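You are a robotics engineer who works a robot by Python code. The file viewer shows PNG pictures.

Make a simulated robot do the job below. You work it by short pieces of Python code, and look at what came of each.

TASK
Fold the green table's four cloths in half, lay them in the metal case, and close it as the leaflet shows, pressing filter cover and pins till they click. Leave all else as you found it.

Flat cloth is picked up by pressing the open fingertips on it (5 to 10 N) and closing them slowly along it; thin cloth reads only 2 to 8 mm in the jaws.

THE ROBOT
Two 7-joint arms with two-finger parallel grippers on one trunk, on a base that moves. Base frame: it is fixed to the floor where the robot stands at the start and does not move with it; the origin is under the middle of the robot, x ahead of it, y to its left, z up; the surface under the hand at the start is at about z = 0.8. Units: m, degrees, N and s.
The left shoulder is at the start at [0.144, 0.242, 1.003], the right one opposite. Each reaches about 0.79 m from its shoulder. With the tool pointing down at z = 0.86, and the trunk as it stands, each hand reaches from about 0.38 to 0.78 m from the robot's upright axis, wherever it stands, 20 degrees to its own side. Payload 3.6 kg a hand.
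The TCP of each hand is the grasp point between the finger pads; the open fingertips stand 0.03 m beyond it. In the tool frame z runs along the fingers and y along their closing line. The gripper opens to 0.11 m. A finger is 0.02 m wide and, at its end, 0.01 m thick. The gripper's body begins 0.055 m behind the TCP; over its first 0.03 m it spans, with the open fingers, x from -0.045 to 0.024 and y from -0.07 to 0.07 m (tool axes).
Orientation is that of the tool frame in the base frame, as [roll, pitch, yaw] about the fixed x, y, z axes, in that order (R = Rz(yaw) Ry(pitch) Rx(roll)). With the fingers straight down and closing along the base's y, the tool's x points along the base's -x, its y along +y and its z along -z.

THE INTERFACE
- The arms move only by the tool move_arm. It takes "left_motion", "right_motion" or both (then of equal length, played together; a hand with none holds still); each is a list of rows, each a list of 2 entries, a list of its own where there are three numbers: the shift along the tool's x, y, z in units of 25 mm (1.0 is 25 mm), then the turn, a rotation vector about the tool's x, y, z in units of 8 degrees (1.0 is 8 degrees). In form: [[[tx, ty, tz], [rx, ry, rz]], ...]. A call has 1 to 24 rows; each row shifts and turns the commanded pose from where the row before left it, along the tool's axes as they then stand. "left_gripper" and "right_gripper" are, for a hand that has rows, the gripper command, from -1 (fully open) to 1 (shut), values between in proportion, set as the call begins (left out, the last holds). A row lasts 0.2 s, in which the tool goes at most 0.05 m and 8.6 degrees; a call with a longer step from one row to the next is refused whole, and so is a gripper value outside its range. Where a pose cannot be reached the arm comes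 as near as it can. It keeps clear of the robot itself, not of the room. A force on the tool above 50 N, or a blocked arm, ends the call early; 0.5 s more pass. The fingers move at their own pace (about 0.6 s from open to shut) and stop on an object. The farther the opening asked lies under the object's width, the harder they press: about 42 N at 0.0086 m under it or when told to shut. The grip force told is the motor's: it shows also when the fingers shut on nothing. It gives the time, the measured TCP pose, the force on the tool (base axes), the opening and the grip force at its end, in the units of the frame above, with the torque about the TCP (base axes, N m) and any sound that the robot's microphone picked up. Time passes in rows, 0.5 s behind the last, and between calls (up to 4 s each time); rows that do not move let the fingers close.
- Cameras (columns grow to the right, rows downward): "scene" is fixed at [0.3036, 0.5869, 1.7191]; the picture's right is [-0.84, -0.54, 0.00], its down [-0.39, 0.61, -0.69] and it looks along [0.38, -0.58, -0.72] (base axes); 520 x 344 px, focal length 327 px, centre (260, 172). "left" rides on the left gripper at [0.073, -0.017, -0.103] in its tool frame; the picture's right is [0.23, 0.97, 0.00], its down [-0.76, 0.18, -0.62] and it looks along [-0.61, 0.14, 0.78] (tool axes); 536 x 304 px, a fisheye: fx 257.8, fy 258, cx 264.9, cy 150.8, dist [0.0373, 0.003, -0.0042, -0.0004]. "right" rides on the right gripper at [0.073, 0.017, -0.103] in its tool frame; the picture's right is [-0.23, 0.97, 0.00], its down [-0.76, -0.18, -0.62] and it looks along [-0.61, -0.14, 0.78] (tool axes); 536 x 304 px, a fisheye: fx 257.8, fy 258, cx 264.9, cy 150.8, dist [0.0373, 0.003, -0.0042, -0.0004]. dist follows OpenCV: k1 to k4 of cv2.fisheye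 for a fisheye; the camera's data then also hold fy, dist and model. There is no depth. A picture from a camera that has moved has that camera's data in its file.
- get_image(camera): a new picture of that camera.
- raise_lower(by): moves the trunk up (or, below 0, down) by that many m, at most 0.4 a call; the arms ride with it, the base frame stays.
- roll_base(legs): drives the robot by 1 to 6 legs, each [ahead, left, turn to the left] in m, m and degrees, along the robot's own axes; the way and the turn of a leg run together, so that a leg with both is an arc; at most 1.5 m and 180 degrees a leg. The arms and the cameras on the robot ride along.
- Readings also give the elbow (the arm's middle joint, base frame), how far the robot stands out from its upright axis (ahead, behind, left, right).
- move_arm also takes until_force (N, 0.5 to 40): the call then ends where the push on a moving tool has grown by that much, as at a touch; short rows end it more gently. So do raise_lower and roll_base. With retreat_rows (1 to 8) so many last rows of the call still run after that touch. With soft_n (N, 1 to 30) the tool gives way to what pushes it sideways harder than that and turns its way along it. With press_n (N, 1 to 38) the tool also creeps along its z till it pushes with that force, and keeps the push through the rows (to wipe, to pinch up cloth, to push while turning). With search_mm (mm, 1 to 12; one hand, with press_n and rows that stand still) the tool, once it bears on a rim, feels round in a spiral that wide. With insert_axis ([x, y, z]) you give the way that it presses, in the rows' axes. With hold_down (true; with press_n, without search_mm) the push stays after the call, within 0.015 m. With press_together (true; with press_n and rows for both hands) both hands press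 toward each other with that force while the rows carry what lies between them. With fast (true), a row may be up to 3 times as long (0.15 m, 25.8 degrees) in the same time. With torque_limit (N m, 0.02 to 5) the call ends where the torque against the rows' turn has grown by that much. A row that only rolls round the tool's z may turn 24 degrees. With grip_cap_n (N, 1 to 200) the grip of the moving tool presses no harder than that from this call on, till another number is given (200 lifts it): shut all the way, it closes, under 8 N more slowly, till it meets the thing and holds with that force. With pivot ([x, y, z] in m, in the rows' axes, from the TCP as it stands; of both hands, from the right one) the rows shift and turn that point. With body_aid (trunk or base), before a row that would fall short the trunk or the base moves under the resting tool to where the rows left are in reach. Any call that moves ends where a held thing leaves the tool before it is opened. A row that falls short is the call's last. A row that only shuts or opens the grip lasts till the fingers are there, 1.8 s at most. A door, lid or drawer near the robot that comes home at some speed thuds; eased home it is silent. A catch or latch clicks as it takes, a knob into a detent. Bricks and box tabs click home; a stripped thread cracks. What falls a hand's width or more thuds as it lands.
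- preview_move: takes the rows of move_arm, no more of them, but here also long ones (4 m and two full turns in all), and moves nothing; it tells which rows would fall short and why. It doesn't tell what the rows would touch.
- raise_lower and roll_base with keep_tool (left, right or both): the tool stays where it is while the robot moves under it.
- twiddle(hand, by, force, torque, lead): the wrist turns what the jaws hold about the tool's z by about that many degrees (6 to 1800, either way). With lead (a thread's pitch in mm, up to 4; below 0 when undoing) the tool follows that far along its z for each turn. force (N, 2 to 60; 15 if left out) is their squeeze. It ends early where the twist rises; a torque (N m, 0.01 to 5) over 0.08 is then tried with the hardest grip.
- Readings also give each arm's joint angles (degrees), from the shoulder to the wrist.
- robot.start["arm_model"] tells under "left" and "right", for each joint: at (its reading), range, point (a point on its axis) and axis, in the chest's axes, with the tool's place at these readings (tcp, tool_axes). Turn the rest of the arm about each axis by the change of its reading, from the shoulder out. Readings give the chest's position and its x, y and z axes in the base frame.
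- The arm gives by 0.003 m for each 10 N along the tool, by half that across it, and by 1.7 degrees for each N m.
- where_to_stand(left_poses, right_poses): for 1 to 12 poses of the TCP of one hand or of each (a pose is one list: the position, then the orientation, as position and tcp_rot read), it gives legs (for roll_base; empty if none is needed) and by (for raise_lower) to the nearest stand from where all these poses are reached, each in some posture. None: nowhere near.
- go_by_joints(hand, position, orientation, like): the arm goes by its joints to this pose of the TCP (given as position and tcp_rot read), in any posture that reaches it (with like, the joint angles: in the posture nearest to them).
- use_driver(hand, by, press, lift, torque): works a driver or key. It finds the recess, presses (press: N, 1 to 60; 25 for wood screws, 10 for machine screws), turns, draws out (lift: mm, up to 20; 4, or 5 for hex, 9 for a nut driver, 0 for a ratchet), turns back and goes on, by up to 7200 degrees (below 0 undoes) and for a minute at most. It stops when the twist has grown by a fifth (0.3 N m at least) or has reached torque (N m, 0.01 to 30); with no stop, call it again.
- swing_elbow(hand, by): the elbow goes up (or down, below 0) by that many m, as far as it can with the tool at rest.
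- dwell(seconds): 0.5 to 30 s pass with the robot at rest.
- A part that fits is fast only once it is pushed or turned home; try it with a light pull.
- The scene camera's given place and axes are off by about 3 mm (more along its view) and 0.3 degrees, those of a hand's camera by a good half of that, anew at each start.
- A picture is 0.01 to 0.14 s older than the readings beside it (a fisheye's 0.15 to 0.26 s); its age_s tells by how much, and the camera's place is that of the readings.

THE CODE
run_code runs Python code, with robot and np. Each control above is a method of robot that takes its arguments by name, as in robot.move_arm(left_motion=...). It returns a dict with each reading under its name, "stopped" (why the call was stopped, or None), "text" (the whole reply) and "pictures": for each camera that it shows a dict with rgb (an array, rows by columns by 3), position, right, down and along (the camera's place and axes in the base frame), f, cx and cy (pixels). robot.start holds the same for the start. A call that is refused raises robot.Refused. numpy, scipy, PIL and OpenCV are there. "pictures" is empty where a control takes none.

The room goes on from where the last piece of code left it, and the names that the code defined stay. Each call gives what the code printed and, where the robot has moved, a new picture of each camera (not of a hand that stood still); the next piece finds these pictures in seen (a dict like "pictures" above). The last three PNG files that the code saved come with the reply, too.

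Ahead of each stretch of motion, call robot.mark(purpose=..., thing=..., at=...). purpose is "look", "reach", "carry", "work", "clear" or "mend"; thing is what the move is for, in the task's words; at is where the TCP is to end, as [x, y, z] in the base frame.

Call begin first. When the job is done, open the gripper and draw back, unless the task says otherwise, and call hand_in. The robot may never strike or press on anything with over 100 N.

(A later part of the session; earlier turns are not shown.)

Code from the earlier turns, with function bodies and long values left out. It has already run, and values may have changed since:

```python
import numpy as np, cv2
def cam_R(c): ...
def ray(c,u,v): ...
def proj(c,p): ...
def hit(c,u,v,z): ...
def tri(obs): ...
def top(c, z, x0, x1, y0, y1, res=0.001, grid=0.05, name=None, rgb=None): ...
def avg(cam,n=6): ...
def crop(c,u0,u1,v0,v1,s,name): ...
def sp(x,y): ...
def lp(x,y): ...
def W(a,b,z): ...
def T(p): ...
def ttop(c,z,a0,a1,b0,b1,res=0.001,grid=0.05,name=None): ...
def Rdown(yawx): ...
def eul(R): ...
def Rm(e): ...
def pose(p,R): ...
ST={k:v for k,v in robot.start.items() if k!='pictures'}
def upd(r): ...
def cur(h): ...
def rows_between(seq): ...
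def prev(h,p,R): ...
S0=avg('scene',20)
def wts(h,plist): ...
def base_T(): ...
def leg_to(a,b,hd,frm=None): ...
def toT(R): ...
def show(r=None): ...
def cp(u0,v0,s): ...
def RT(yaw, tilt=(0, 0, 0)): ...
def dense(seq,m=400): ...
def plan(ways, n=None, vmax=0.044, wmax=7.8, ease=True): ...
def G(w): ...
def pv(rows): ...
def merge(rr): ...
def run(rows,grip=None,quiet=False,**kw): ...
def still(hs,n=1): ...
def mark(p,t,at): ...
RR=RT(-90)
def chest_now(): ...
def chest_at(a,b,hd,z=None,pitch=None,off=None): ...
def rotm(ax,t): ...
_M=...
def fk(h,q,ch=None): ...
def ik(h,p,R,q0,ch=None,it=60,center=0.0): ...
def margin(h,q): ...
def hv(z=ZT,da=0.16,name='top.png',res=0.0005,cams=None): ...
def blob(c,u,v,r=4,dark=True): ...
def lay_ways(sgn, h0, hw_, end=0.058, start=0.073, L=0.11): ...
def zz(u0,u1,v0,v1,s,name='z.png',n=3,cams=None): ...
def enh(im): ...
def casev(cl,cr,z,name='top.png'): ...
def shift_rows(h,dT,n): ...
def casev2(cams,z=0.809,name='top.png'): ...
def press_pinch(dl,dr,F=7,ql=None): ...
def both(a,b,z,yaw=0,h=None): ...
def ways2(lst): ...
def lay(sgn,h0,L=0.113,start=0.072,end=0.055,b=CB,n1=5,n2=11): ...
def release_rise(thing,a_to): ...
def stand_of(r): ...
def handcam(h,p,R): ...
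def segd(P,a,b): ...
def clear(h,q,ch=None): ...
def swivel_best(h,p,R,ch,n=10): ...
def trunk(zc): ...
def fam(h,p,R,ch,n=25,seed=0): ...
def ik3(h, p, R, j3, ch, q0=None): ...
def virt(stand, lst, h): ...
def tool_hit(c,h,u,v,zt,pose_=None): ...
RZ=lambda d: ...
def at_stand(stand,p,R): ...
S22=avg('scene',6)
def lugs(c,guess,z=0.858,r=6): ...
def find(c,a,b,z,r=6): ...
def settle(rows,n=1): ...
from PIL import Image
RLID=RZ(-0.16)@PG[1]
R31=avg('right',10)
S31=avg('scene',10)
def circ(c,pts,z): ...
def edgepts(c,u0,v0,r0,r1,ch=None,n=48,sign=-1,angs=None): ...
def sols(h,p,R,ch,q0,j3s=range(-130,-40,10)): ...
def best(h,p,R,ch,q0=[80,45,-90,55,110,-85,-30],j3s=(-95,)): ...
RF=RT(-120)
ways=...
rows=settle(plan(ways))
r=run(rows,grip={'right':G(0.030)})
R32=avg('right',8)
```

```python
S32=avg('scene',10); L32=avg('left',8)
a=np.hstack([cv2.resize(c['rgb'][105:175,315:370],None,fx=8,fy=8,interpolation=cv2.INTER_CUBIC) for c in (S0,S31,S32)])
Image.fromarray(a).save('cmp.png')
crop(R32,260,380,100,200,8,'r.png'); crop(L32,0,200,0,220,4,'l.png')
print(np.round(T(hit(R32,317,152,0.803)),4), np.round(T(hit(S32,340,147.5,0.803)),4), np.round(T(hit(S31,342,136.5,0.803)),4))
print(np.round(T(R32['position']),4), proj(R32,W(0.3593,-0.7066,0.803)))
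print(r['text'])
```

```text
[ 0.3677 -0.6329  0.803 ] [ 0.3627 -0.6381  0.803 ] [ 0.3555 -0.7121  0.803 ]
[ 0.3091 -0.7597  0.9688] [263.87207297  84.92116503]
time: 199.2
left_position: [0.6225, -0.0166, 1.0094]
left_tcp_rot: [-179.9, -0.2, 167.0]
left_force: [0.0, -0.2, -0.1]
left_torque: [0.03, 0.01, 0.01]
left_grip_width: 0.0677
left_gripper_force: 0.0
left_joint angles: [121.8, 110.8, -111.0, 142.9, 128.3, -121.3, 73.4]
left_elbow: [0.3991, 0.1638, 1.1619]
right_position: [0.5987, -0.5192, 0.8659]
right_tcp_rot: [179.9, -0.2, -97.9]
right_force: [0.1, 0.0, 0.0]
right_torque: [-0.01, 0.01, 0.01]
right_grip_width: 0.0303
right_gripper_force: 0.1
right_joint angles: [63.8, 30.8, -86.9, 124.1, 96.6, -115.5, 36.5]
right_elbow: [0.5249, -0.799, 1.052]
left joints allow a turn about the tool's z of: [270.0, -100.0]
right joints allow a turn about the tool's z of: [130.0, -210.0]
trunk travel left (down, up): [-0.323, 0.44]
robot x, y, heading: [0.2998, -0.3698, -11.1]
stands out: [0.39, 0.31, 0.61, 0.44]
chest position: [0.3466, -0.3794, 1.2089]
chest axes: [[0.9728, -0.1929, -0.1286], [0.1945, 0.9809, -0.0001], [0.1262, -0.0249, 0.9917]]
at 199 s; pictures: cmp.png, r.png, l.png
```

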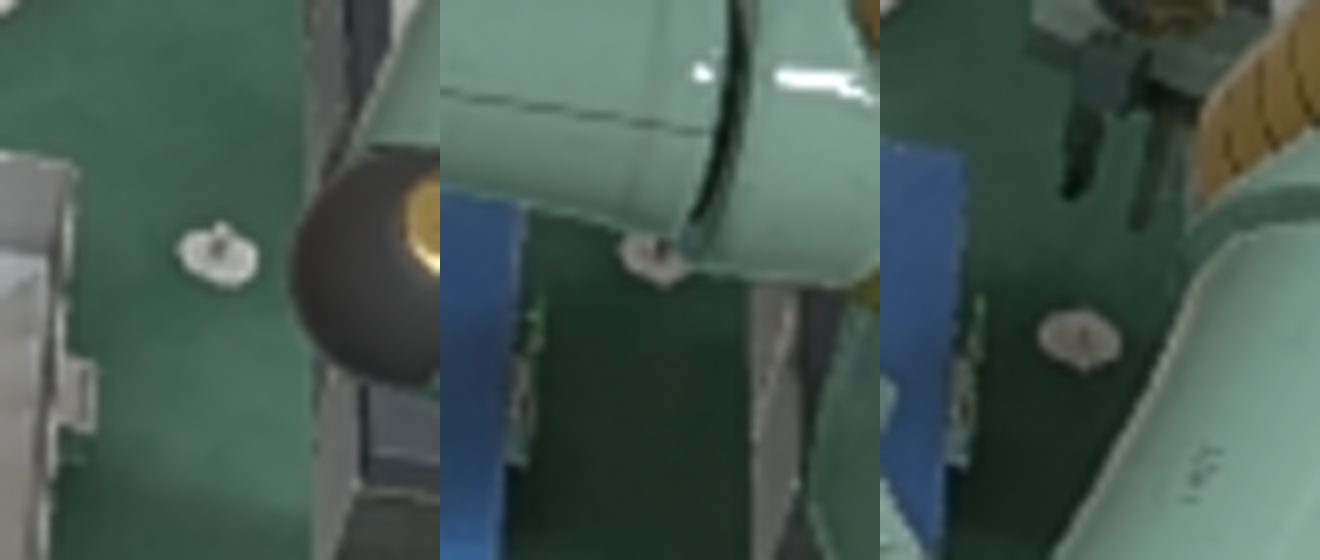

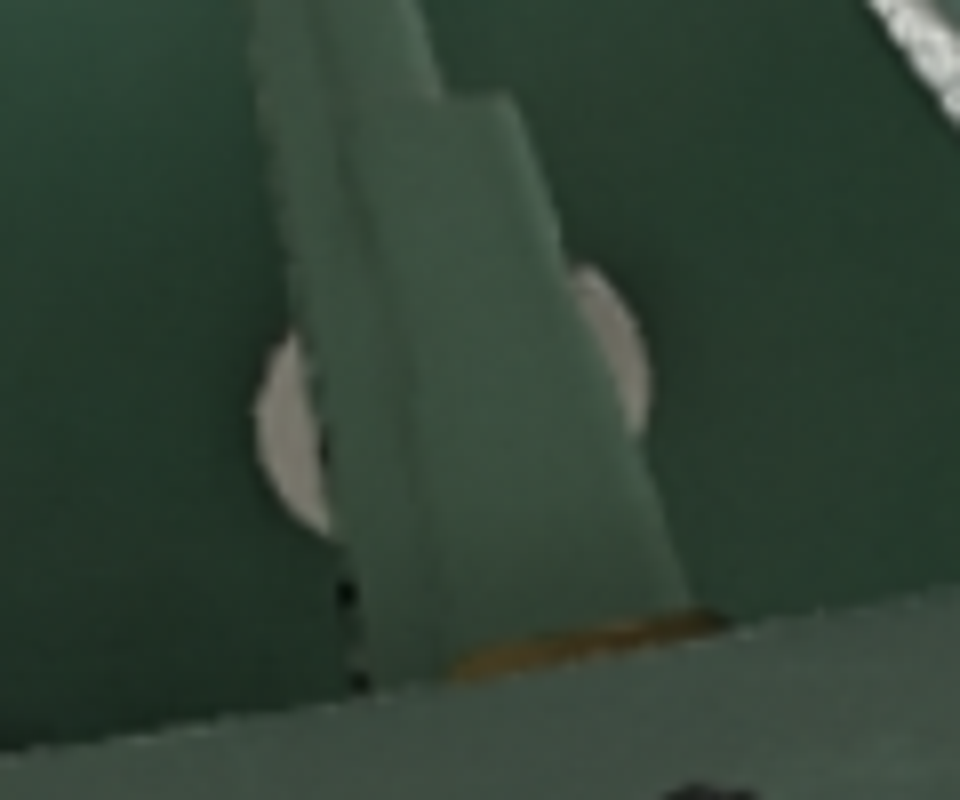

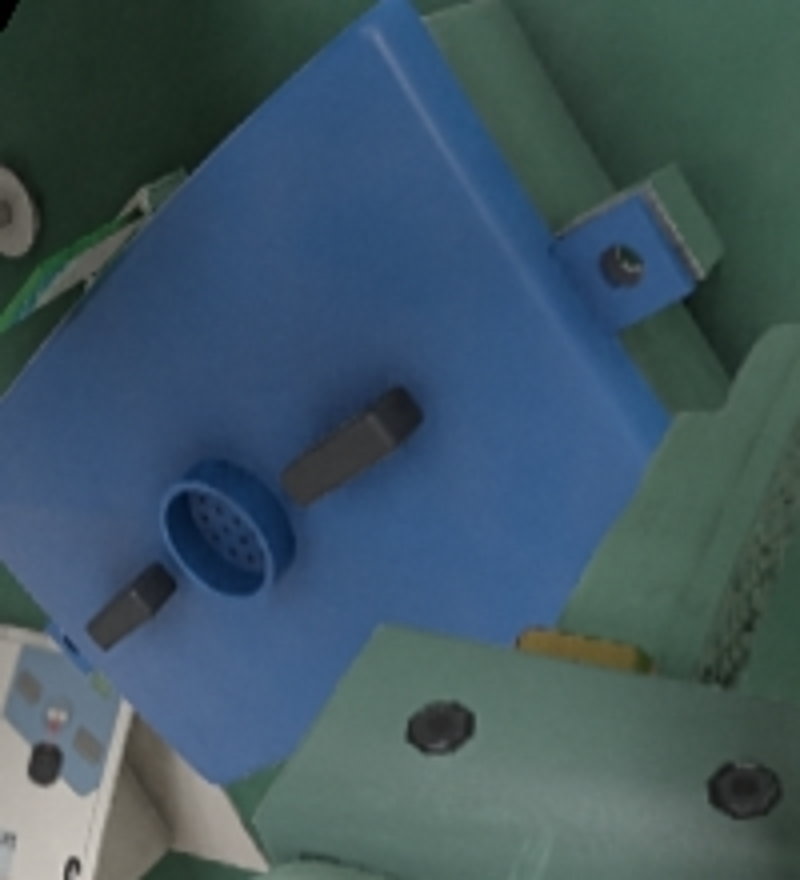

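```python
a=np.hstack([cv2.resize(c['rgb'][20:130,225:350],None,fx=5,fy=5,interpolation=cv2.INTER_CUBIC) for c in (S22,S32)])
Image.fromarray(a).save('cmp.png')
f=cp(260,100,8)
print(circ(R32,[f(*p) for p in [(292,337),(263,375),(254,420),(270,470),(300,512),(325,532),(590,268),(625,308),(650,365),(647,415)]],0.803))
mark('reach','filter disc',W(0.3675,-0.633,0.835))
rows=settle(plan({'right':[(W(0.3675,-0.633,0.858),RF)]},vmax=0.03)); print(pv(rows))
```

```text
(array([ 0.3672, -0.6342]), np.float64(0.0417), np.float64(0.00029))
(4, 'every row is in reach')
at 199 s; pictures: scene, cmp.png
```

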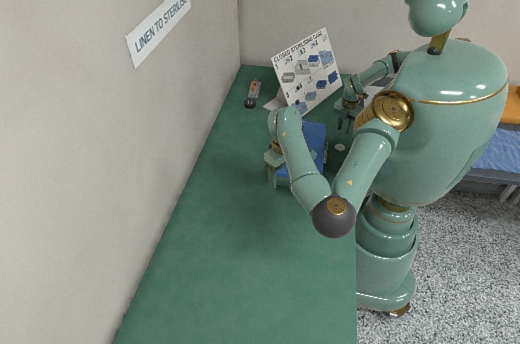

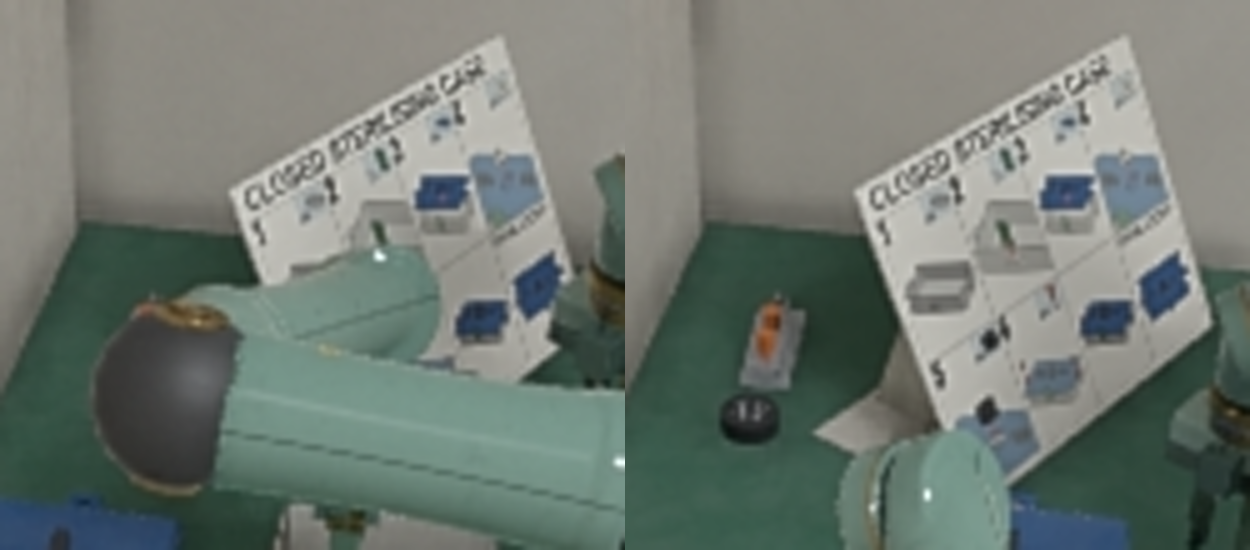

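```python
rows=settle(plan({'right':[(W(0.3672,-0.634,0.856),RF)]},vmax=0.03))
r=run(rows)
R33=avg('right',8); crop(R33,215,315,45,145,9,'r.png')
print(proj(R33,W(0.3672,-0.634,0.803)),proj(R33,W(0.3672,-0.634,0.815)))
```

```text
> right joints allow a turn about the tool's z of: [120.0, -220.0]
t 200.3 base [  0.139  -0.455 -33.2  ] chest [ 0.178 -0.482  1.21 ] pitch 7.4 travel [-0.323, 0.44] out [0.39, 0.31, 0.61, 0.37]
left [ 0.5705 -0.2499  1.0095] x [-0.819  0.574  0.003] z [-0.003  0.002 -1.   ] F [-0.2 -0.5 -0.1] M [0.07 0.01 0.01] w 0.0677 0.0 elb [4.320e-01 1.000e-03 1.163e+00] q [121.8, 110.7, -111.3, 142.9, 128.0, -121.2, 73.4]
right [ 0.3667 -0.6337  0.8566] x [-0.5   -0.866  0.003] z [-0.002 -0.003 -1.   ] F [ 0.1 -0.2  0.2] M [0.02 0.01 0.  ] w 0.0303 0.1 elb [ 0.234 -0.891  1.034] q [62.9, 18.0, -91.5, 120.2, 95.4, -118.2, 47.4]
[264.07481879  91.03963381] [264.03768169  99.22680566]
at 200 s; pictures: scene, right, r.png
```

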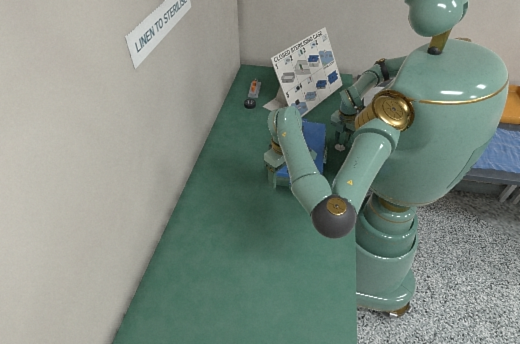

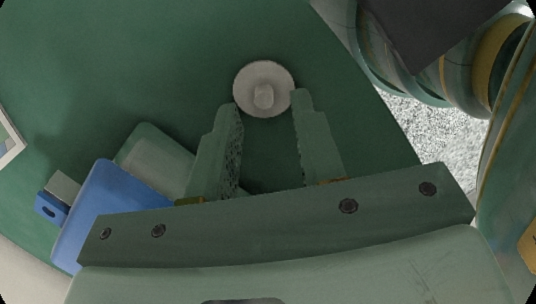

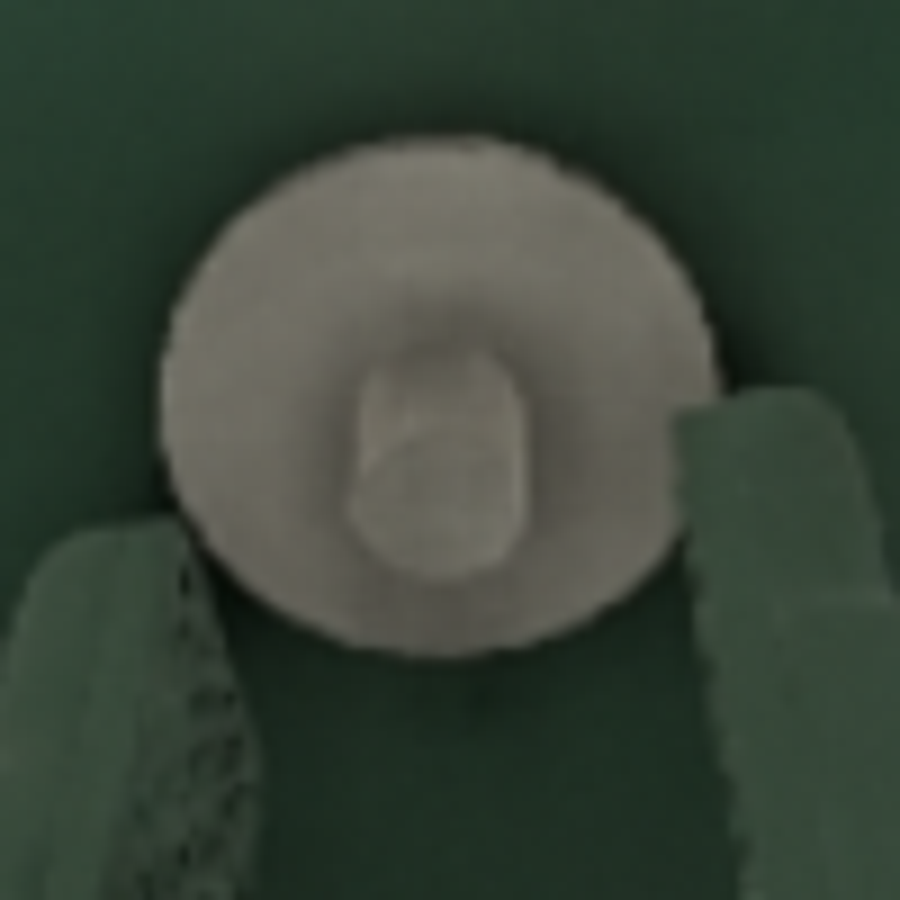

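```python
f=cp(215,45,9); u0,v0=f(441,395)
E=edgepts(R33,u0,v0,25,36,angs=list(range(170,350,10))+list(range(60,130,10)))
for z in (0.801,0.803,0.805): print('disc',z,circ(R33,E,z))
K=[f(*p) for p in [(352,500),(440,426),(527,497),(440,580),(375,555),(505,553),(378,448)]]
for z in (0.811,0.815,0.817,0.819,0.823): print('knob top',z,circ(R33,K,z))
print(tri([(R33,*f(440,502)),(R31,*cp(257,32,15)(458,518))]))
```

```text
disc 0.801 (array([ 0.3678, -0.634 ]), np.float64(0.0423), np.float64(0.00028))
disc 0.803 (array([ 0.3672, -0.6347]), np.float64(0.0418), np.float64(0.00028))
disc 0.805 (array([ 0.3665, -0.6353]), np.float64(0.0412), np.float64(0.00027))
knob top 0.811 (array([ 0.3696, -0.6321]), np.float64(0.0124), np.float64(3e-05))
knob top 0.815 (array([ 0.3682, -0.6336]), np.float64(0.0121), np.float64(3e-05))
knob top 0.817 (array([ 0.3674, -0.6343]), np.float64(0.0119), np.float64(3e-05))
knob top 0.819 (array([ 0.3667, -0.6351]), np.float64(0.0118), np.float64(3e-05))
knob top 0.823 (array([ 0.3653, -0.6366]), np.float64(0.0114), np.float64(3e-05))
(array([ 0.5658265 , -0.55592913,  1.00320836]), [array([-1263.4, -1100.3]), array([89.6, 23.6])])
at 200 s; pictures: none, as the robot has not moved
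```

```python
r=run(plan({'right':[(W(0.3673,-0.6346,0.838),RF)]},n=2),quiet=True)
r=run({'right':[[[0,0,0],[0,0,0]]]},grip={'right':1.0},grip_cap_n=12)
R34=avg('right',6); crop(R34,215,315,45,145,9,'r.png')
PF=cur('right')
for yaw in (-120,-105,-90):
    rows=settle(plan({'right':[(W(0.372,-0.632,0.90),RF),(W(0.42,-0.61,0.955),RT((-120+yaw)/2)),(W(0.515,-0.552,0.96),RT(yaw))]})); print(yaw,pv(rows))
```

```text
> right joints allow a turn about the tool's z of: [120.0, -210.0]
t 202.8 base [  0.139  -0.455 -33.2  ] chest [ 0.178 -0.482  1.21 ] pitch 7.3 travel [-0.323, 0.44] out [0.38, 0.31, 0.61, 0.37]
left [ 0.5705 -0.2496  1.0094] x [-0.819  0.574  0.003] z [-0.004  0.001 -1.   ] F [-0.  -0.5 -0.1] M [0.08 0.01 0.01] w 0.0677 0.1 elb [0.431 0.002 1.163] q [121.8, 110.7, -111.3, 142.9, 128.1, -121.2, 73.4]
right [ 0.3678 -0.6351  0.8379] x [-0.501 -0.865 -0.009] z [ 0.003  0.008 -1.   ] F [-0.1 -0.2  0.1] M [ 0.01 -0.02  0.  ] w 0.0111 10.3 elb [ 0.224 -0.888  1.022] q [60.0, 18.7, -91.4, 118.2, 91.0, -115.7, 43.5]
-120 (9, 'every row is in reach')
-105 (9, 'every row is in reach')
-90 (9, 'every row is in reach')
at 203 s; pictures: scene, right, r.png
```

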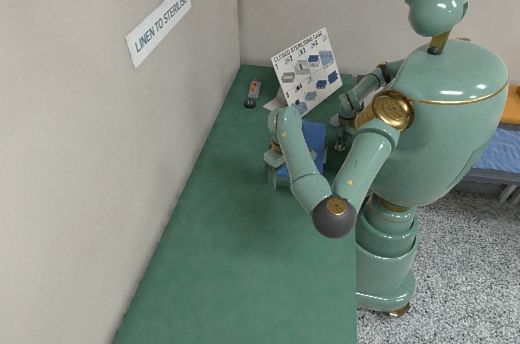

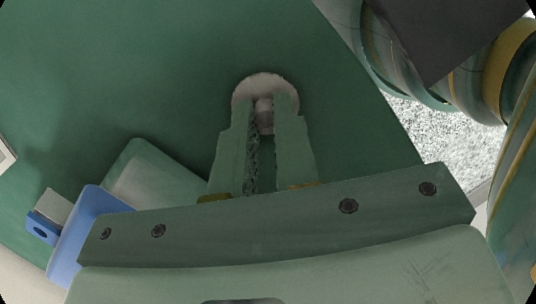

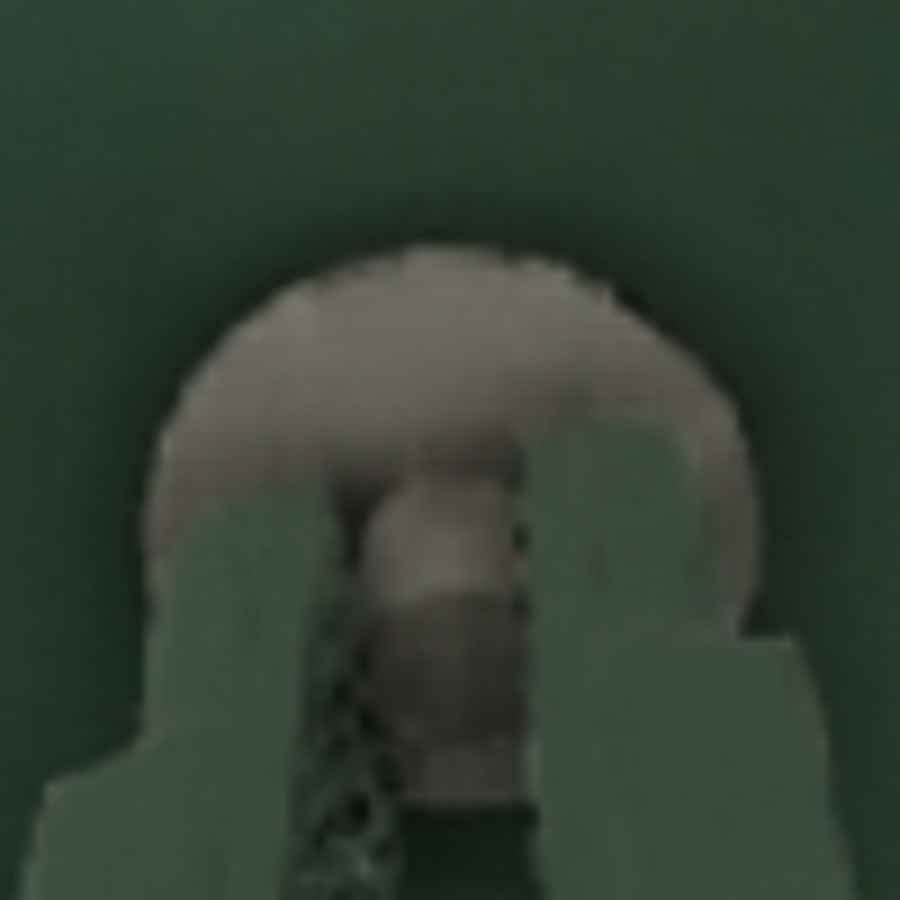

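```python
RFG=PF[1]
mark('carry','filter disc',W(0.535,-0.533,0.915))
rows=settle(plan({'right':[(W(0.372,-0.632,0.90),RFG),(W(0.42,-0.607,0.952),RFG),(W(0.535,-0.533,0.952),RFG)]},vmax=0.038))
r=run(rows)
R35=avg('right',8); crop(R35,205,325,35,155,8,'r.png')
L35=avg('left',8); crop(L35,0,110,80,190,8,'l.png')
```

```text
> right joints allow a turn about the tool's z of: [160.0, -220.0]
t 205.5 base [  0.139  -0.455 -33.2  ] chest [ 0.178 -0.482  1.209] pitch 7.4 travel [-0.323, 0.44] out [0.44, 0.31, 0.61, 0.31]
left [ 0.5707 -0.2494  1.0093] x [-0.819  0.574  0.003] z [-0.004  0.001 -1.   ] F [-0.2 -0.5 -0.2] M [ 0.07 -0.01  0.01] w 0.0677 0.1 elb [0.432 0.002 1.162] q [121.8, 110.7, -111.1, 142.9, 128.3, -121.3, 73.5]
right [ 0.5342 -0.5315  0.9515] x [-0.502 -0.865 -0.002] z [ 0.002  0.001 -1.   ] F [-0.1  0.  -0.7] M [-0.   -0.01  0.01] w 0.0109 10.3 elb [ 0.354 -0.757  1.113] q [78.1, -15.0, -82.6, 78.1, 110.2, -120.7, 38.4]
at 205 s; pictures: scene, right, r.png, l.png
```

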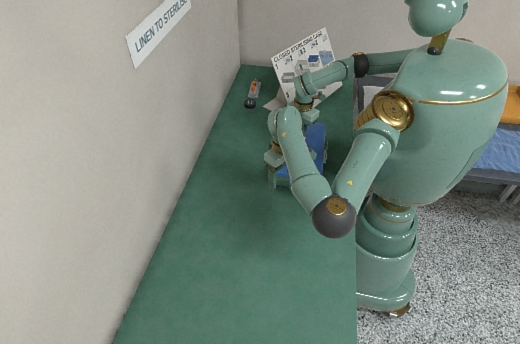

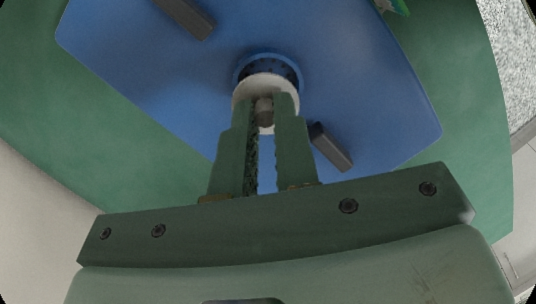

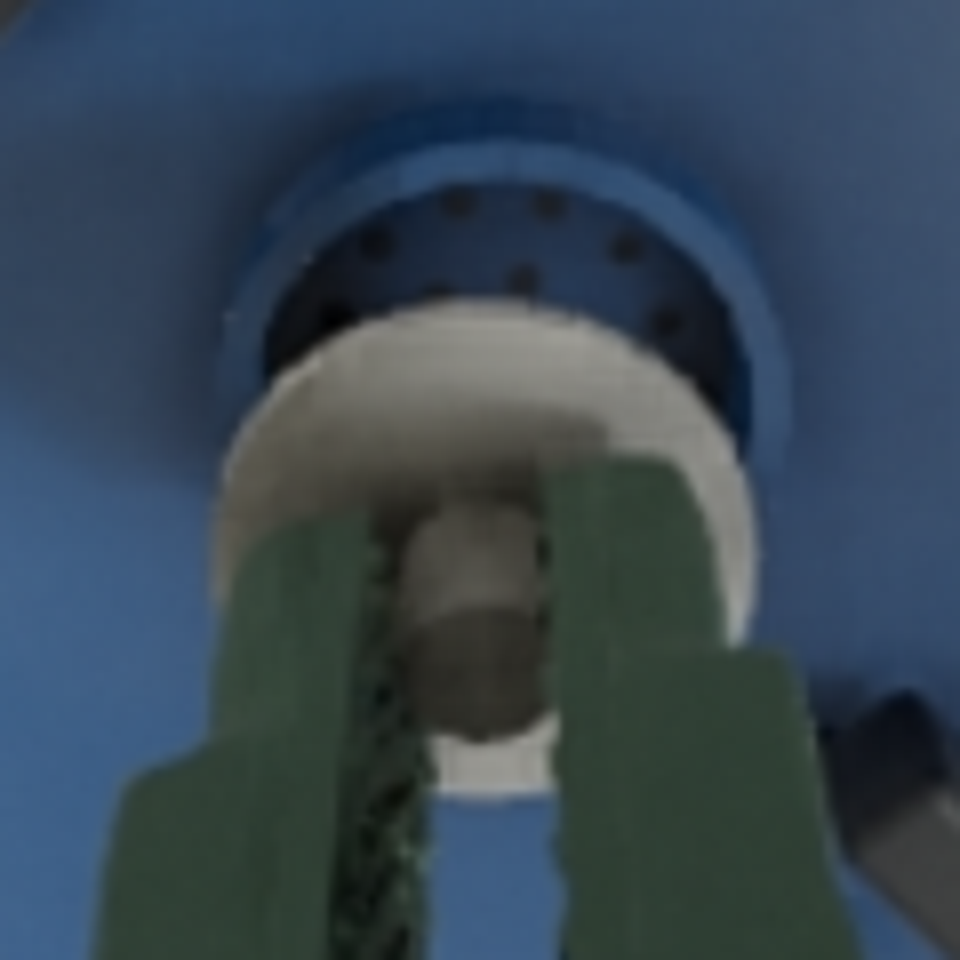

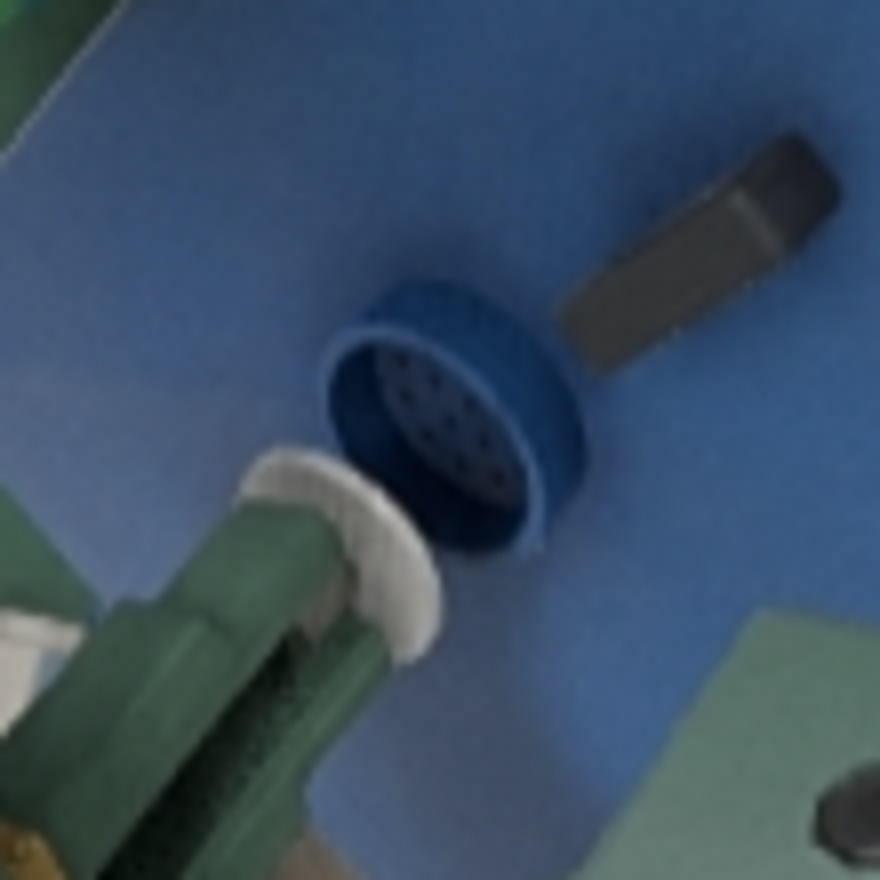

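```python
f=cp(205,35,8)
CI=[f(*p) for p in [(265,380),(270,330),(305,265),(370,213),(440,187),(510,180),(580,192),(650,226),(710,287),(745,355),(750,420)]]
CO=[f(*p) for p in [(218,400),(228,320),(275,238),(350,177),(430,147),(510,140),(590,153),(680,200),(745,268),(783,345),(793,410)]]
for z in (0.886,0.888,0.89,0.892,0.894): print('collar',z,circ(R35,CI,z),circ(R35,CO,z))
u0,v0=f(487,548)
E=edgepts(R35,u0,v0,27,38,angs=list(range(180,375,8))+[84,90,96])
for z in (0.9145,0.9165,0.9185): print('disc',z,circ(R35,E,z))
g=cp(0,80,8)
CL=[g(*p) for p in [(322,385),(335,340),(370,325),(430,345),(490,395),(530,455),(545,510),(530,548),(490,557)]]
for z in (0.888,0.89,0.892): print('L collar',z,circ(L35,CL,z))
DL=[g(*p) for p in [(240,495),(255,462),(290,449),(340,465),(390,505),(425,560),(440,610),(430,650),(405,664)]]
for z in (0.9145,0.9165,0.9185): print('L disc',z,circ(L35,DL,z))
```

```text
collar 0.886 (array([ 0.5345, -0.5283]), np.float64(0.0434), np.float64(0.00024)) (array([ 0.5348, -0.5282]), np.float64(0.0509), np.float64(0.00022))
collar 0.888 (array([ 0.5339, -0.529 ]), np.float64(0.0429), np.float64(0.00024)) (array([ 0.5341, -0.5289]), np.float64(0.0503), np.float64(0.00021))
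collar 0.89 (array([ 0.5332, -0.5296]), np.float64(0.0423), np.float64(0.00023)) (array([ 0.5335, -0.5295]), np.float64(0.0497), np.float64(0.00021))
collar 0.892 (array([ 0.5326, -0.5303]), np.float64(0.0418), np.float64(0.00023)) (array([ 0.5329, -0.5302]), np.float64(0.0491), np.float64(0.00021))
collar 0.894 (array([ 0.532, -0.531]), np.float64(0.0413), np.float64(0.00023)) (array([ 0.5323, -0.5309]), np.float64(0.0485), np.float64(0.00021))
disc 0.9145 (array([ 0.5356, -0.5299]), np.float64(0.0427), np.float64(0.00027))
disc 0.9165 (array([ 0.5349, -0.5307]), np.float64(0.042), np.float64(0.00027))
disc 0.9185 (array([ 0.5341, -0.5315]), np.float64(0.0414), np.float64(0.00026))
L collar 0.888 (array([ 0.5378, -0.5372]), np.float64(0.0475), np.float64(0.00065))
L collar 0.89 (array([ 0.5375, -0.5344]), np.float64(0.0471), np.float64(0.00064))
L collar 0.892 (array([ 0.5371, -0.5315]), np.float64(0.0466), np.float64(0.00064))
L disc 0.9145 (array([ 0.5394, -0.5392]), np.float64(0.0424), np.float64(0.00041))
L disc 0.9165 (array([ 0.539, -0.536]), np.float64(0.042), np.float64(0.00041))
L disc 0.9185 (array([ 0.5386, -0.5327]), np.float64(0.0416), np.float64(0.0004))
at 205 s; pictures: none, as the robot has not moved
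```

```python
rows=shift_rows('right',[-0.001,0.0015,-0.010],1)+shift_rows('right',[0,0,-0.034],7)
r=run({'right':rows},until_force=2.5)
import time
R36=avg('right',8); crop(R36,205,325,35,155,8,'r.png')
L36=avg('left',8); crop(L36,0,110,80,190,8,'l.png')
```

```text
STOPPED: stopped in row 8 (right hand): the force on the tool changed by as much as was asked; the commanded pose now lies on the row's line, as far along as the tool got
  > right joints allow a turn about the tool's z of: [140.0, -210.0]
  > stopped in row 8 (right hand): the force on the tool changed by as much as was asked; the commanded pose now lies on the row's line, as far along as the tool got
t 207.9 base [  0.139  -0.455 -33.2  ] chest [ 0.179 -0.482  1.208] pitch 7.4 travel [-0.322, 0.441] out [0.43, 0.31, 0.61, 0.31]
left [ 0.5706 -0.2495  1.0094] x [-0.819  0.574  0.003] z [-0.004  0.001 -1.   ] F [-0.3 -0.4 -0.1] M [ 0.07 -0.02  0.01] w 0.0677 0.1 elb [0.432 0.002 1.162] q [121.8, 110.8, -110.9, 142.9, 128.5, -121.4, 73.6]
right [ 0.5336 -0.5298  0.9145] x [-0.502 -0.865 -0.003] z [ 0.005  0.001 -1.   ] F [ 0.1 -0.2  0. ] M [0.02 0.02 0.  ] w 0.0109 10.7 elb [ 0.346 -0.751  1.087] q [72.7, -15.1, -83.5, 76.1, 103.3, -118.2, 34.9]
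at 208 s; pictures: scene, right, r.png, l.png
```

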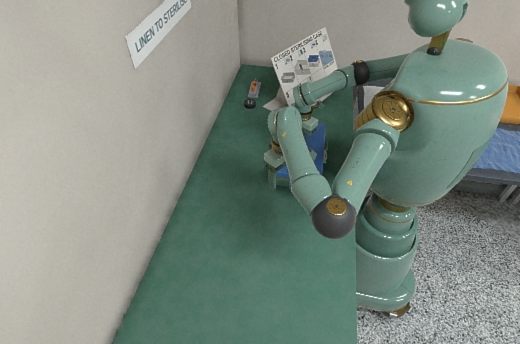

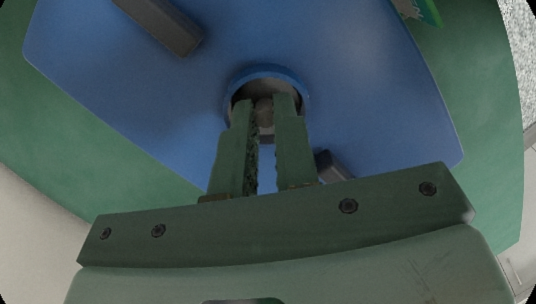

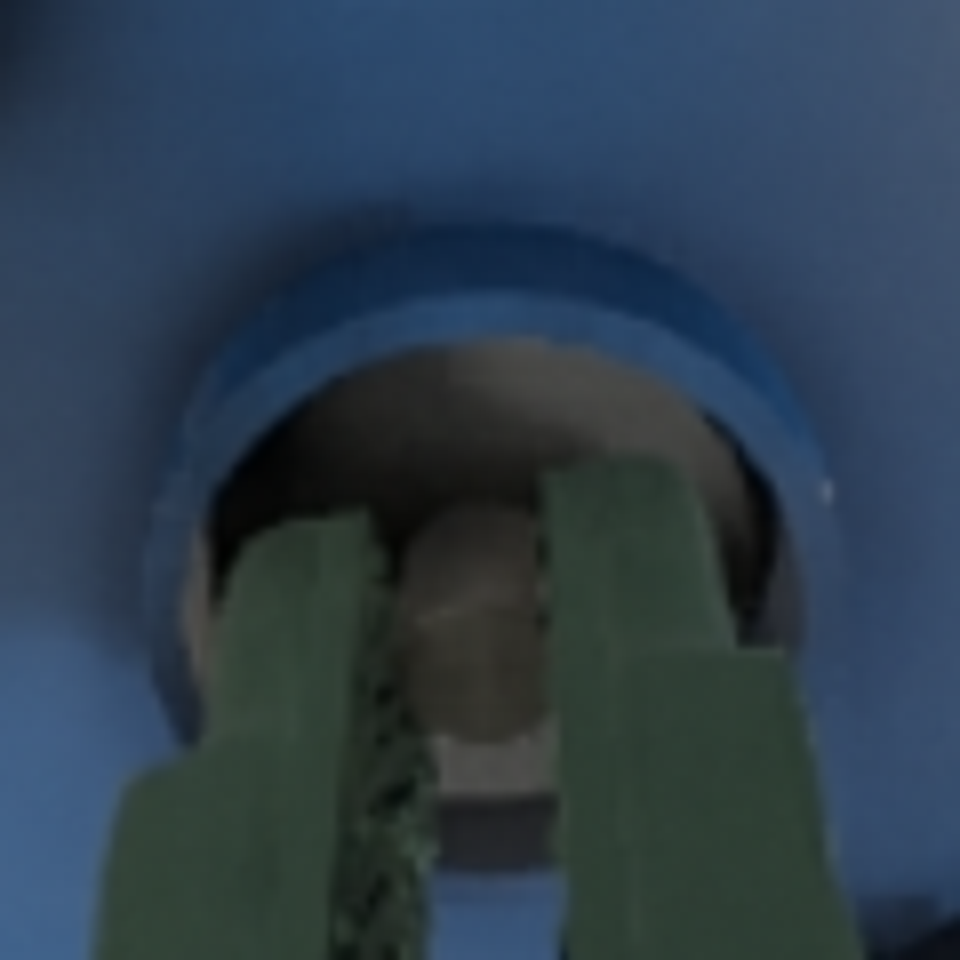

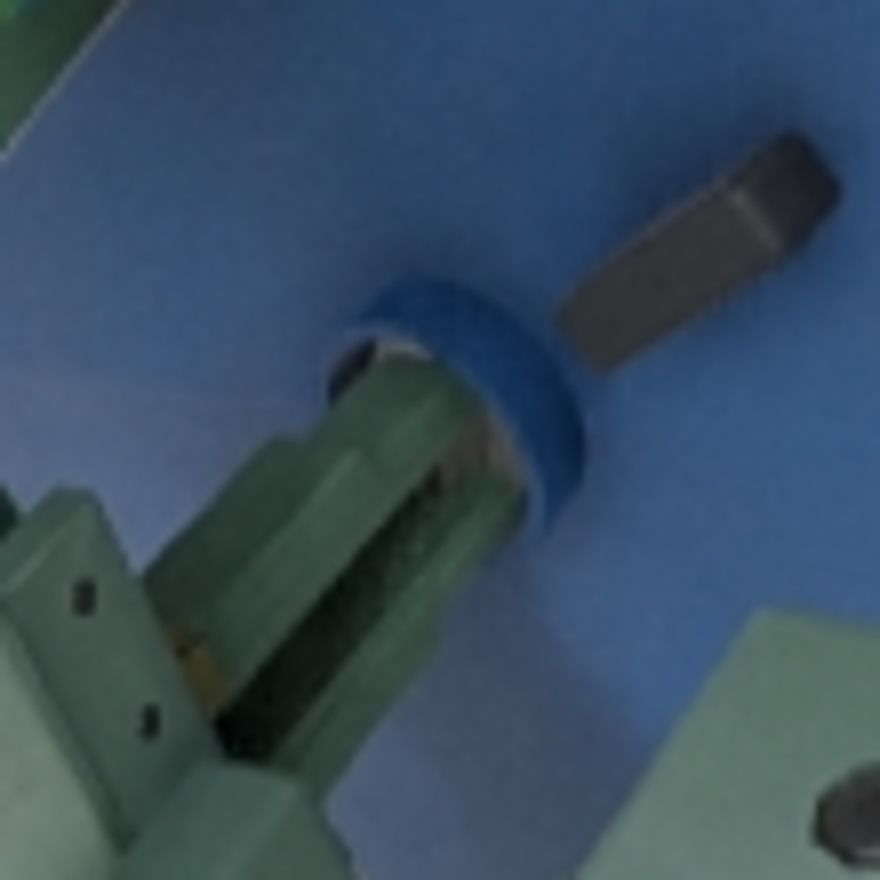

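```python
def RLEAN(az,lean):
    # tool leaning with its top toward table azimuth az; camera side up; closing line level
    return RZ(az-90)@RT(-90,(-lean,0,0))
for hd,z in ((33,1.21),(35,1.21),(37,1.21),(33,1.245),(35,1.245)):
    ch=chest_at(0.195,-0.475,hd,z=z); print('hd',hd,z,'pins',[best('right',W(*pp,0.865),RR,ch,j3s=(-100,-85)) for pp in ((0.805,-0.958),(0.8085,-1.0015))])
    for az in (90,75,60):
        o=[]
        for lean in (25,35,45):
            R=RLEAN(az,lean); p=W(0.803,-0.871,0.809)-0.027*R[:,2]
            s=best('right',p,R,ch,j3s=(-100,-85)); o.append((lean,s[0],s[1],round(T(p-0.19*R[:,2])[0],3)) if s else None)
        print('   az',az,o)
```

```text
hd 33 1.21 pins [(0.021, 'fore', 60, 32), (0.021, 'fore', 44, 21)]
   az 90 [(25, -0.013, 'fore', np.float64(0.803)), (35, -0.002, 'fore', np.float64(0.803)), (45, 0.009, 'fore', np.float64(0.803))]
   az 75 [(25, -0.011, 'fore', np.float64(0.827)), (35, 0.0, 'fore', np.float64(0.835)), (45, 0.013, 'fore', np.float64(0.843))]
   az 60 [(25, -0.008, 'fore', np.float64(0.849)), (35, 0.004, 'fore', np.float64(0.865)), (45, 0.024, 'fore', np.float64(0.88))]
hd 35 1.21 pins [(0.023, 'fore', 60, 29), (0.025, 'fore', 44, 15)]
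   az 90 [(25, -0.009, 'fore', np.float64(0.803)), (35, 0.002, 'fore', np.float64(0.803)), (45, 0.012, 'fore', np.float64(0.803))]
   az 75 [(25, -0.006, 'fore', np.float64(0.827)), (35, 0.004, 'fore', np.float64(0.835)), (45, 0.016, 'fore', np.float64(0.843))]
   az 60 [(25, -0.004, 'fore', np.float64(0.849)), (35, 0.007, 'fore', np.float64(0.865)), (45, 0.025, 'fore', np.float64(0.88))]
hd 37 1.21 pins [(0.027, 'fore', 60, 25), (0.028, 'fore', 44, 8)]
   az 90 [(25, -0.004, 'fore', np.float64(0.803)), (35, 0.006, 'fore', np.float64(0.803)), (45, 0.016, 'fore', np.float64(0.803))]
   az 75 [(25, -0.001, 'fore', np.float64(0.827)), (35, 0.008, 'fore', np.float64(0.835)), (45, 0.019, 'fore', np.float64(0.843))]
   az 60 [(25, 0.002, 'fore', np.float64(0.849)), (35, 0.011, 'fore', np.float64(0.865)), (45, 0.027, 'fore', np.float64(0.88))]
hd 33 1.245 pins [(0.029, 'fore', 55, 27), (0.025, 'fore', 36, 17)]
   az 90 [(25, -0.004, 'fore', np.float64(0.803)), (35, 0.007, 'fore', np.float64(0.803)), (45, 0.02, 'fore', np.float64(0.803))]
   az 75 [(25, 0.0, 'fore', np.float64(0.827)), (35, 0.012, 'fore', np.float64(0.835)), (45, 0.027, 'fore', np.float64(0.843))]
   az 60 [(25, 0.004, 'fore', np.float64(0.849)), (35, 0.018, 'fore', np.float64(0.865)), (45, 0.043, 'fore', np.float64(0.88))]
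hd 35 1.245 pins [(0.032, 'fore', 55, 23), (0.028, 'fore', 36, 11)]
   az 90 [(25, 0.0, 'fore', np.float64(0.803)), (35, 0.011, 'fore', np.float64(0.803)), (45, 0.022, 'fore', np.float64(0.803))]
   az 75 [(25, 0.005, 'fore', np.float64(0.827)), (35, 0.016, 'fore', np.float64(0.835)), (45, 0.029, 'fore', np.float64(0.843))]
   az 60 [(25, 0.008, 'fore', np.float64(0.849)), (35, 0.021, 'fore', np.float64(0.865)), (45, 0.043, 'fore', np.float64(0.88))]
at 208 s; pictures: none, as the robot has not moved
```

```python
def pvv(stand,lst,h='right',pre=None):
    seq=[cur(h)]+(pre or [])+virt(stand,lst,h)
    rows=rows_between(seq)
    return robot.preview_move(**{h+'_motion':rows})['text']
up=[(W(0.534,-0.53,0.99),RFG)]
for st in ((0.195,-0.42,42),(0.195,-0.44,45),(0.195,-0.40,38)):
    ch=chest_at(*st)
    for lean in (30,35):
        R=RLEAN(90,lean); p=W(0.803,-0.871,0.809)-0.027*R[:,2]
        print(st,lean,best('right',p,R,ch,j3s=(-110,-90,-70)))
    R=RLEAN(90,35)
    print('  grasp',pvv(st,[(W(0.70,-0.62,1.0),R),(W(0.803,-0.76,0.92),R),(p,R)],pre=up))
    for az in (90,60,30):
        R2=RLEAN(az,35); p2=W(0.535,-0.535,0.885)-0.027*R2[:,2]
        print('  place',az,pvv(st,[(W(0.70,-0.62,1.0),R),(p2+[0,0,0.05],R2),(p2,R2)],pre=up))
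for az in (120,90,60,30):
    R2=RLEAN(az,35); p2=W(0.535,-0.535,0.885)-0.027*R2[:,2]
    print('S1 place',az,pvv((0.195,-0.475,33),[(W(0.70,-0.62,1.0),R),(p2+[0,0,0.05],R2),(p2,R2)],pre=up))
```

```text
(0.195, -0.42, 42) 30 (0.031, 'fore', 81, 37)
(0.195, -0.42, 42) 35 (0.04, 'fore', 82, 37)
  grasp every row is in reach
  place 90 right hand would fall short: row 3, 4 (row 3: joint 4 at its end (1 is at the shoulder); short by 0.093 m and 0.0 degrees; another posture of the arm reaches the last pose; with body_aid the robot looks for a place from which the rows are in reach)
  place 60 every row is in reach
  place 30 every row is in reach
(0.195, -0.44, 45) 30 (0.031, 'fore', 84, 37)
(0.195, -0.44, 45) 35 (0.039, 'fore', 85, 37)
  grasp every row is in reach
  place 90 right hand would fall short: row 3, 4 (row 3: joint 4 at its end (1 is at the shoulder); short by 0.098 m and 0.0 degrees; another posture of the arm reaches the last pose; with body_aid the robot looks for a place from which the rows are in reach)
  place 60 every row is in reach
  place 30 every row is in reach
(0.195, -0.4, 38) 30 (0.031, 'fore', 78, 37)
(0.195, -0.4, 38) 35 (0.04, 'fore', 78, 37)
  grasp every row is in reach
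  place 90 right hand would fall short: row 3, 4 (row 3: joint 4 at its end (1 is at the shoulder); short by 0.079 m and 0.0 degrees; another posture of the arm reaches the last pose; with body_aid the robot looks for a place from which the rows are in reach)
  place 60 every row is in reach
  place 30 every row is in reach
S1 place 120 every row is in reach
S1 place 90 every row is in reach
S1 place 60 every row is in reach
S1 place 30 every row is in reach
at 208 s; pictures: scene
```

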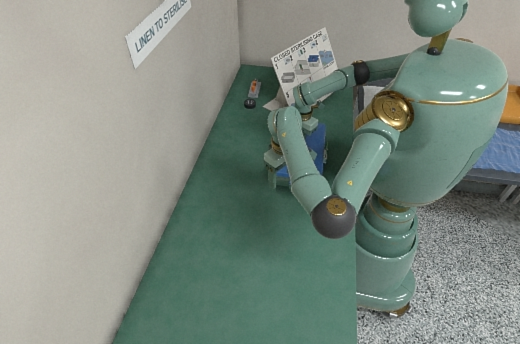

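```python
mark('clear','filter disc',W(0.61,-0.59,1.0))
r=run({'right':[[[0,0,0],[0,0,0]]]},grip={'right':G(0.0155)})
rows=plan({'right':[(W(0.5337,-0.5298,0.945),RFG),(W(0.56,-0.55,0.985),RT(-112)),(W(0.61,-0.59,1.0),RT(-100))]},vmax=0.035)
print(pv(rows))
r=run(settle(rows))
R37=avg('right',8); L37=avg('left',8); crop(L37,0,110,80,190,8,'l.png')
```

```text
> right joints allow a turn about the tool's z of: [140.0, -210.0]
t 208.2 base [  0.139  -0.455 -33.2  ] chest [ 0.179 -0.482  1.208] pitch 7.4 travel [-0.322, 0.441] out [0.43, 0.31, 0.61, 0.31]
left [ 0.5706 -0.2495  1.0094] x [-0.819  0.574  0.003] z [-0.004  0.001 -1.   ] F [-0.2 -0.5  0. ] M [ 0.06 -0.01  0.01] w 0.0677 0.0 elb [0.432 0.002 1.162] q [121.8, 110.8, -110.9, 142.9, 128.4, -121.4, 73.6]
right [ 0.533  -0.53    0.9141] x [-0.5   -0.866 -0.003] z [ 0.005  0.001 -1.   ] F [ 0.1 -0.3  0.2] M [0.04 0.01 0.01] w 0.016 0.1 elb [ 0.346 -0.751  1.086] q [72.7, -15.0, -83.6, 76.3, 103.3, -118.2, 35.0]
(6, 'every row is in reach')
  > right joints allow a turn about the tool's z of: [190.0, -170.0]
t 210.1 base [  0.139  -0.455 -33.2  ] chest [ 0.179 -0.482  1.208] pitch 7.4 travel [-0.322, 0.441] out [0.53, 0.31, 0.61, 0.31]
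left [ 0.5706 -0.2496  1.0094] x [-0.819  0.574  0.003] z [-0.004  0.001 -1.   ] F [-0.3 -0.5  0.2] M [ 0.07 -0.03  0.01] w 0.0677 0.2 elb [0.432 0.002 1.162] q [121.8, 110.8, -110.9, 142.9, 128.4, -121.4, 73.6]
right [ 0.6101 -0.591   1.0002] x [-0.172 -0.985 -0.003] z [-0.001  0.004 -1.   ] F [ 0.4 -0.1  0.4] M [0.   0.05 0.01] w 0.016 0.1 elb [ 0.366 -0.741  1.146] q [83.4, -19.1, -71.0, 55.8, 110.2, -126.1, 1.4]
at 210 s; pictures: scene, right, l.png
```

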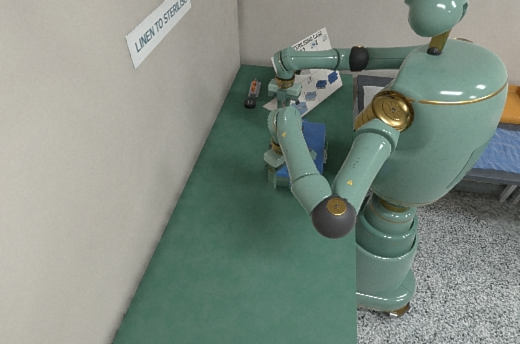

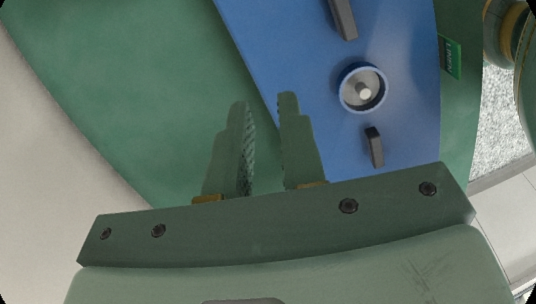

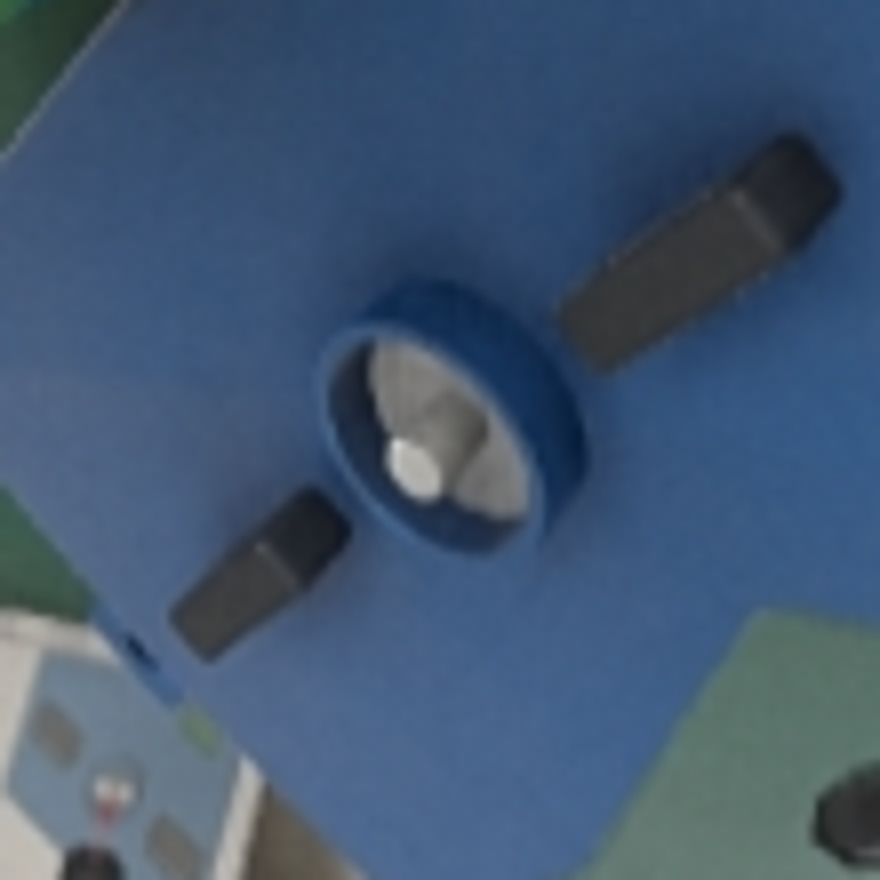

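```python
SC=(0.19,-0.40,38.)
b0=np.array(base_T()); q=np.array(ST['right_joint angles'],float); p,R=cur('right')
for t in np.linspace(0,1,8):
    s=b0+(np.array(SC)-b0)*t; ch=chest_at(*s); q,e,pt=ik('right',p,R,q,ch)
    print(np.round(s,2),np.round(q).astype(int),round(e,4),np.round(T(pt[3]),2),clear('right',q,ch))
print(leg_to(*SC))
```

```text
[  0.14  -0.46 -33.2 ] [  83  -19  -71   56  110 -126    1] 0.0 [ 0.37 -0.74  1.15] (np.float64(0.16), 'cam')
[  0.15  -0.45 -23.03] [  82    0  -72   76  117 -129   16] 0.0 [ 0.4  -0.79  1.13] (np.float64(0.16), 'cam')
[  0.15  -0.44 -12.86] [  82   17  -73   93  122 -129   25] 0.0 [ 0.44 -0.82  1.13] (np.float64(0.16), 'cam')
[ 0.16 -0.43 -2.69] [  81   34  -72  107  125 -127   32] 0.0 [ 0.47 -0.84  1.14] (np.float64(0.159), 'upper')
[ 0.17 -0.42  7.49] [  78   52  -70  120  126 -124   36] 0.0 [ 0.5  -0.85  1.14] (np.float64(0.138), 'upper')
[ 0.18 -0.42 17.66] [  72   71  -65  132  124 -118   35] 0.0 [ 0.51 -0.86  1.16] (np.float64(0.134), 'upper')
[ 0.18 -0.41 27.83] [  66   94  -64  141  120 -103   27] 0.0 [ 0.51 -0.86  1.21] (np.float64(0.16), 'cam')
[ 0.19 -0.4  38.  ] [ 66 119 -73 144 114 -86  14] 0.031 [ 0.49 -0.84  1.28] (np.float64(0.147), 'cam')
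[0.05724300670178091, 0.056808544131643705, 71.2]
at 210 s; pictures: none, as the robot has not moved
```

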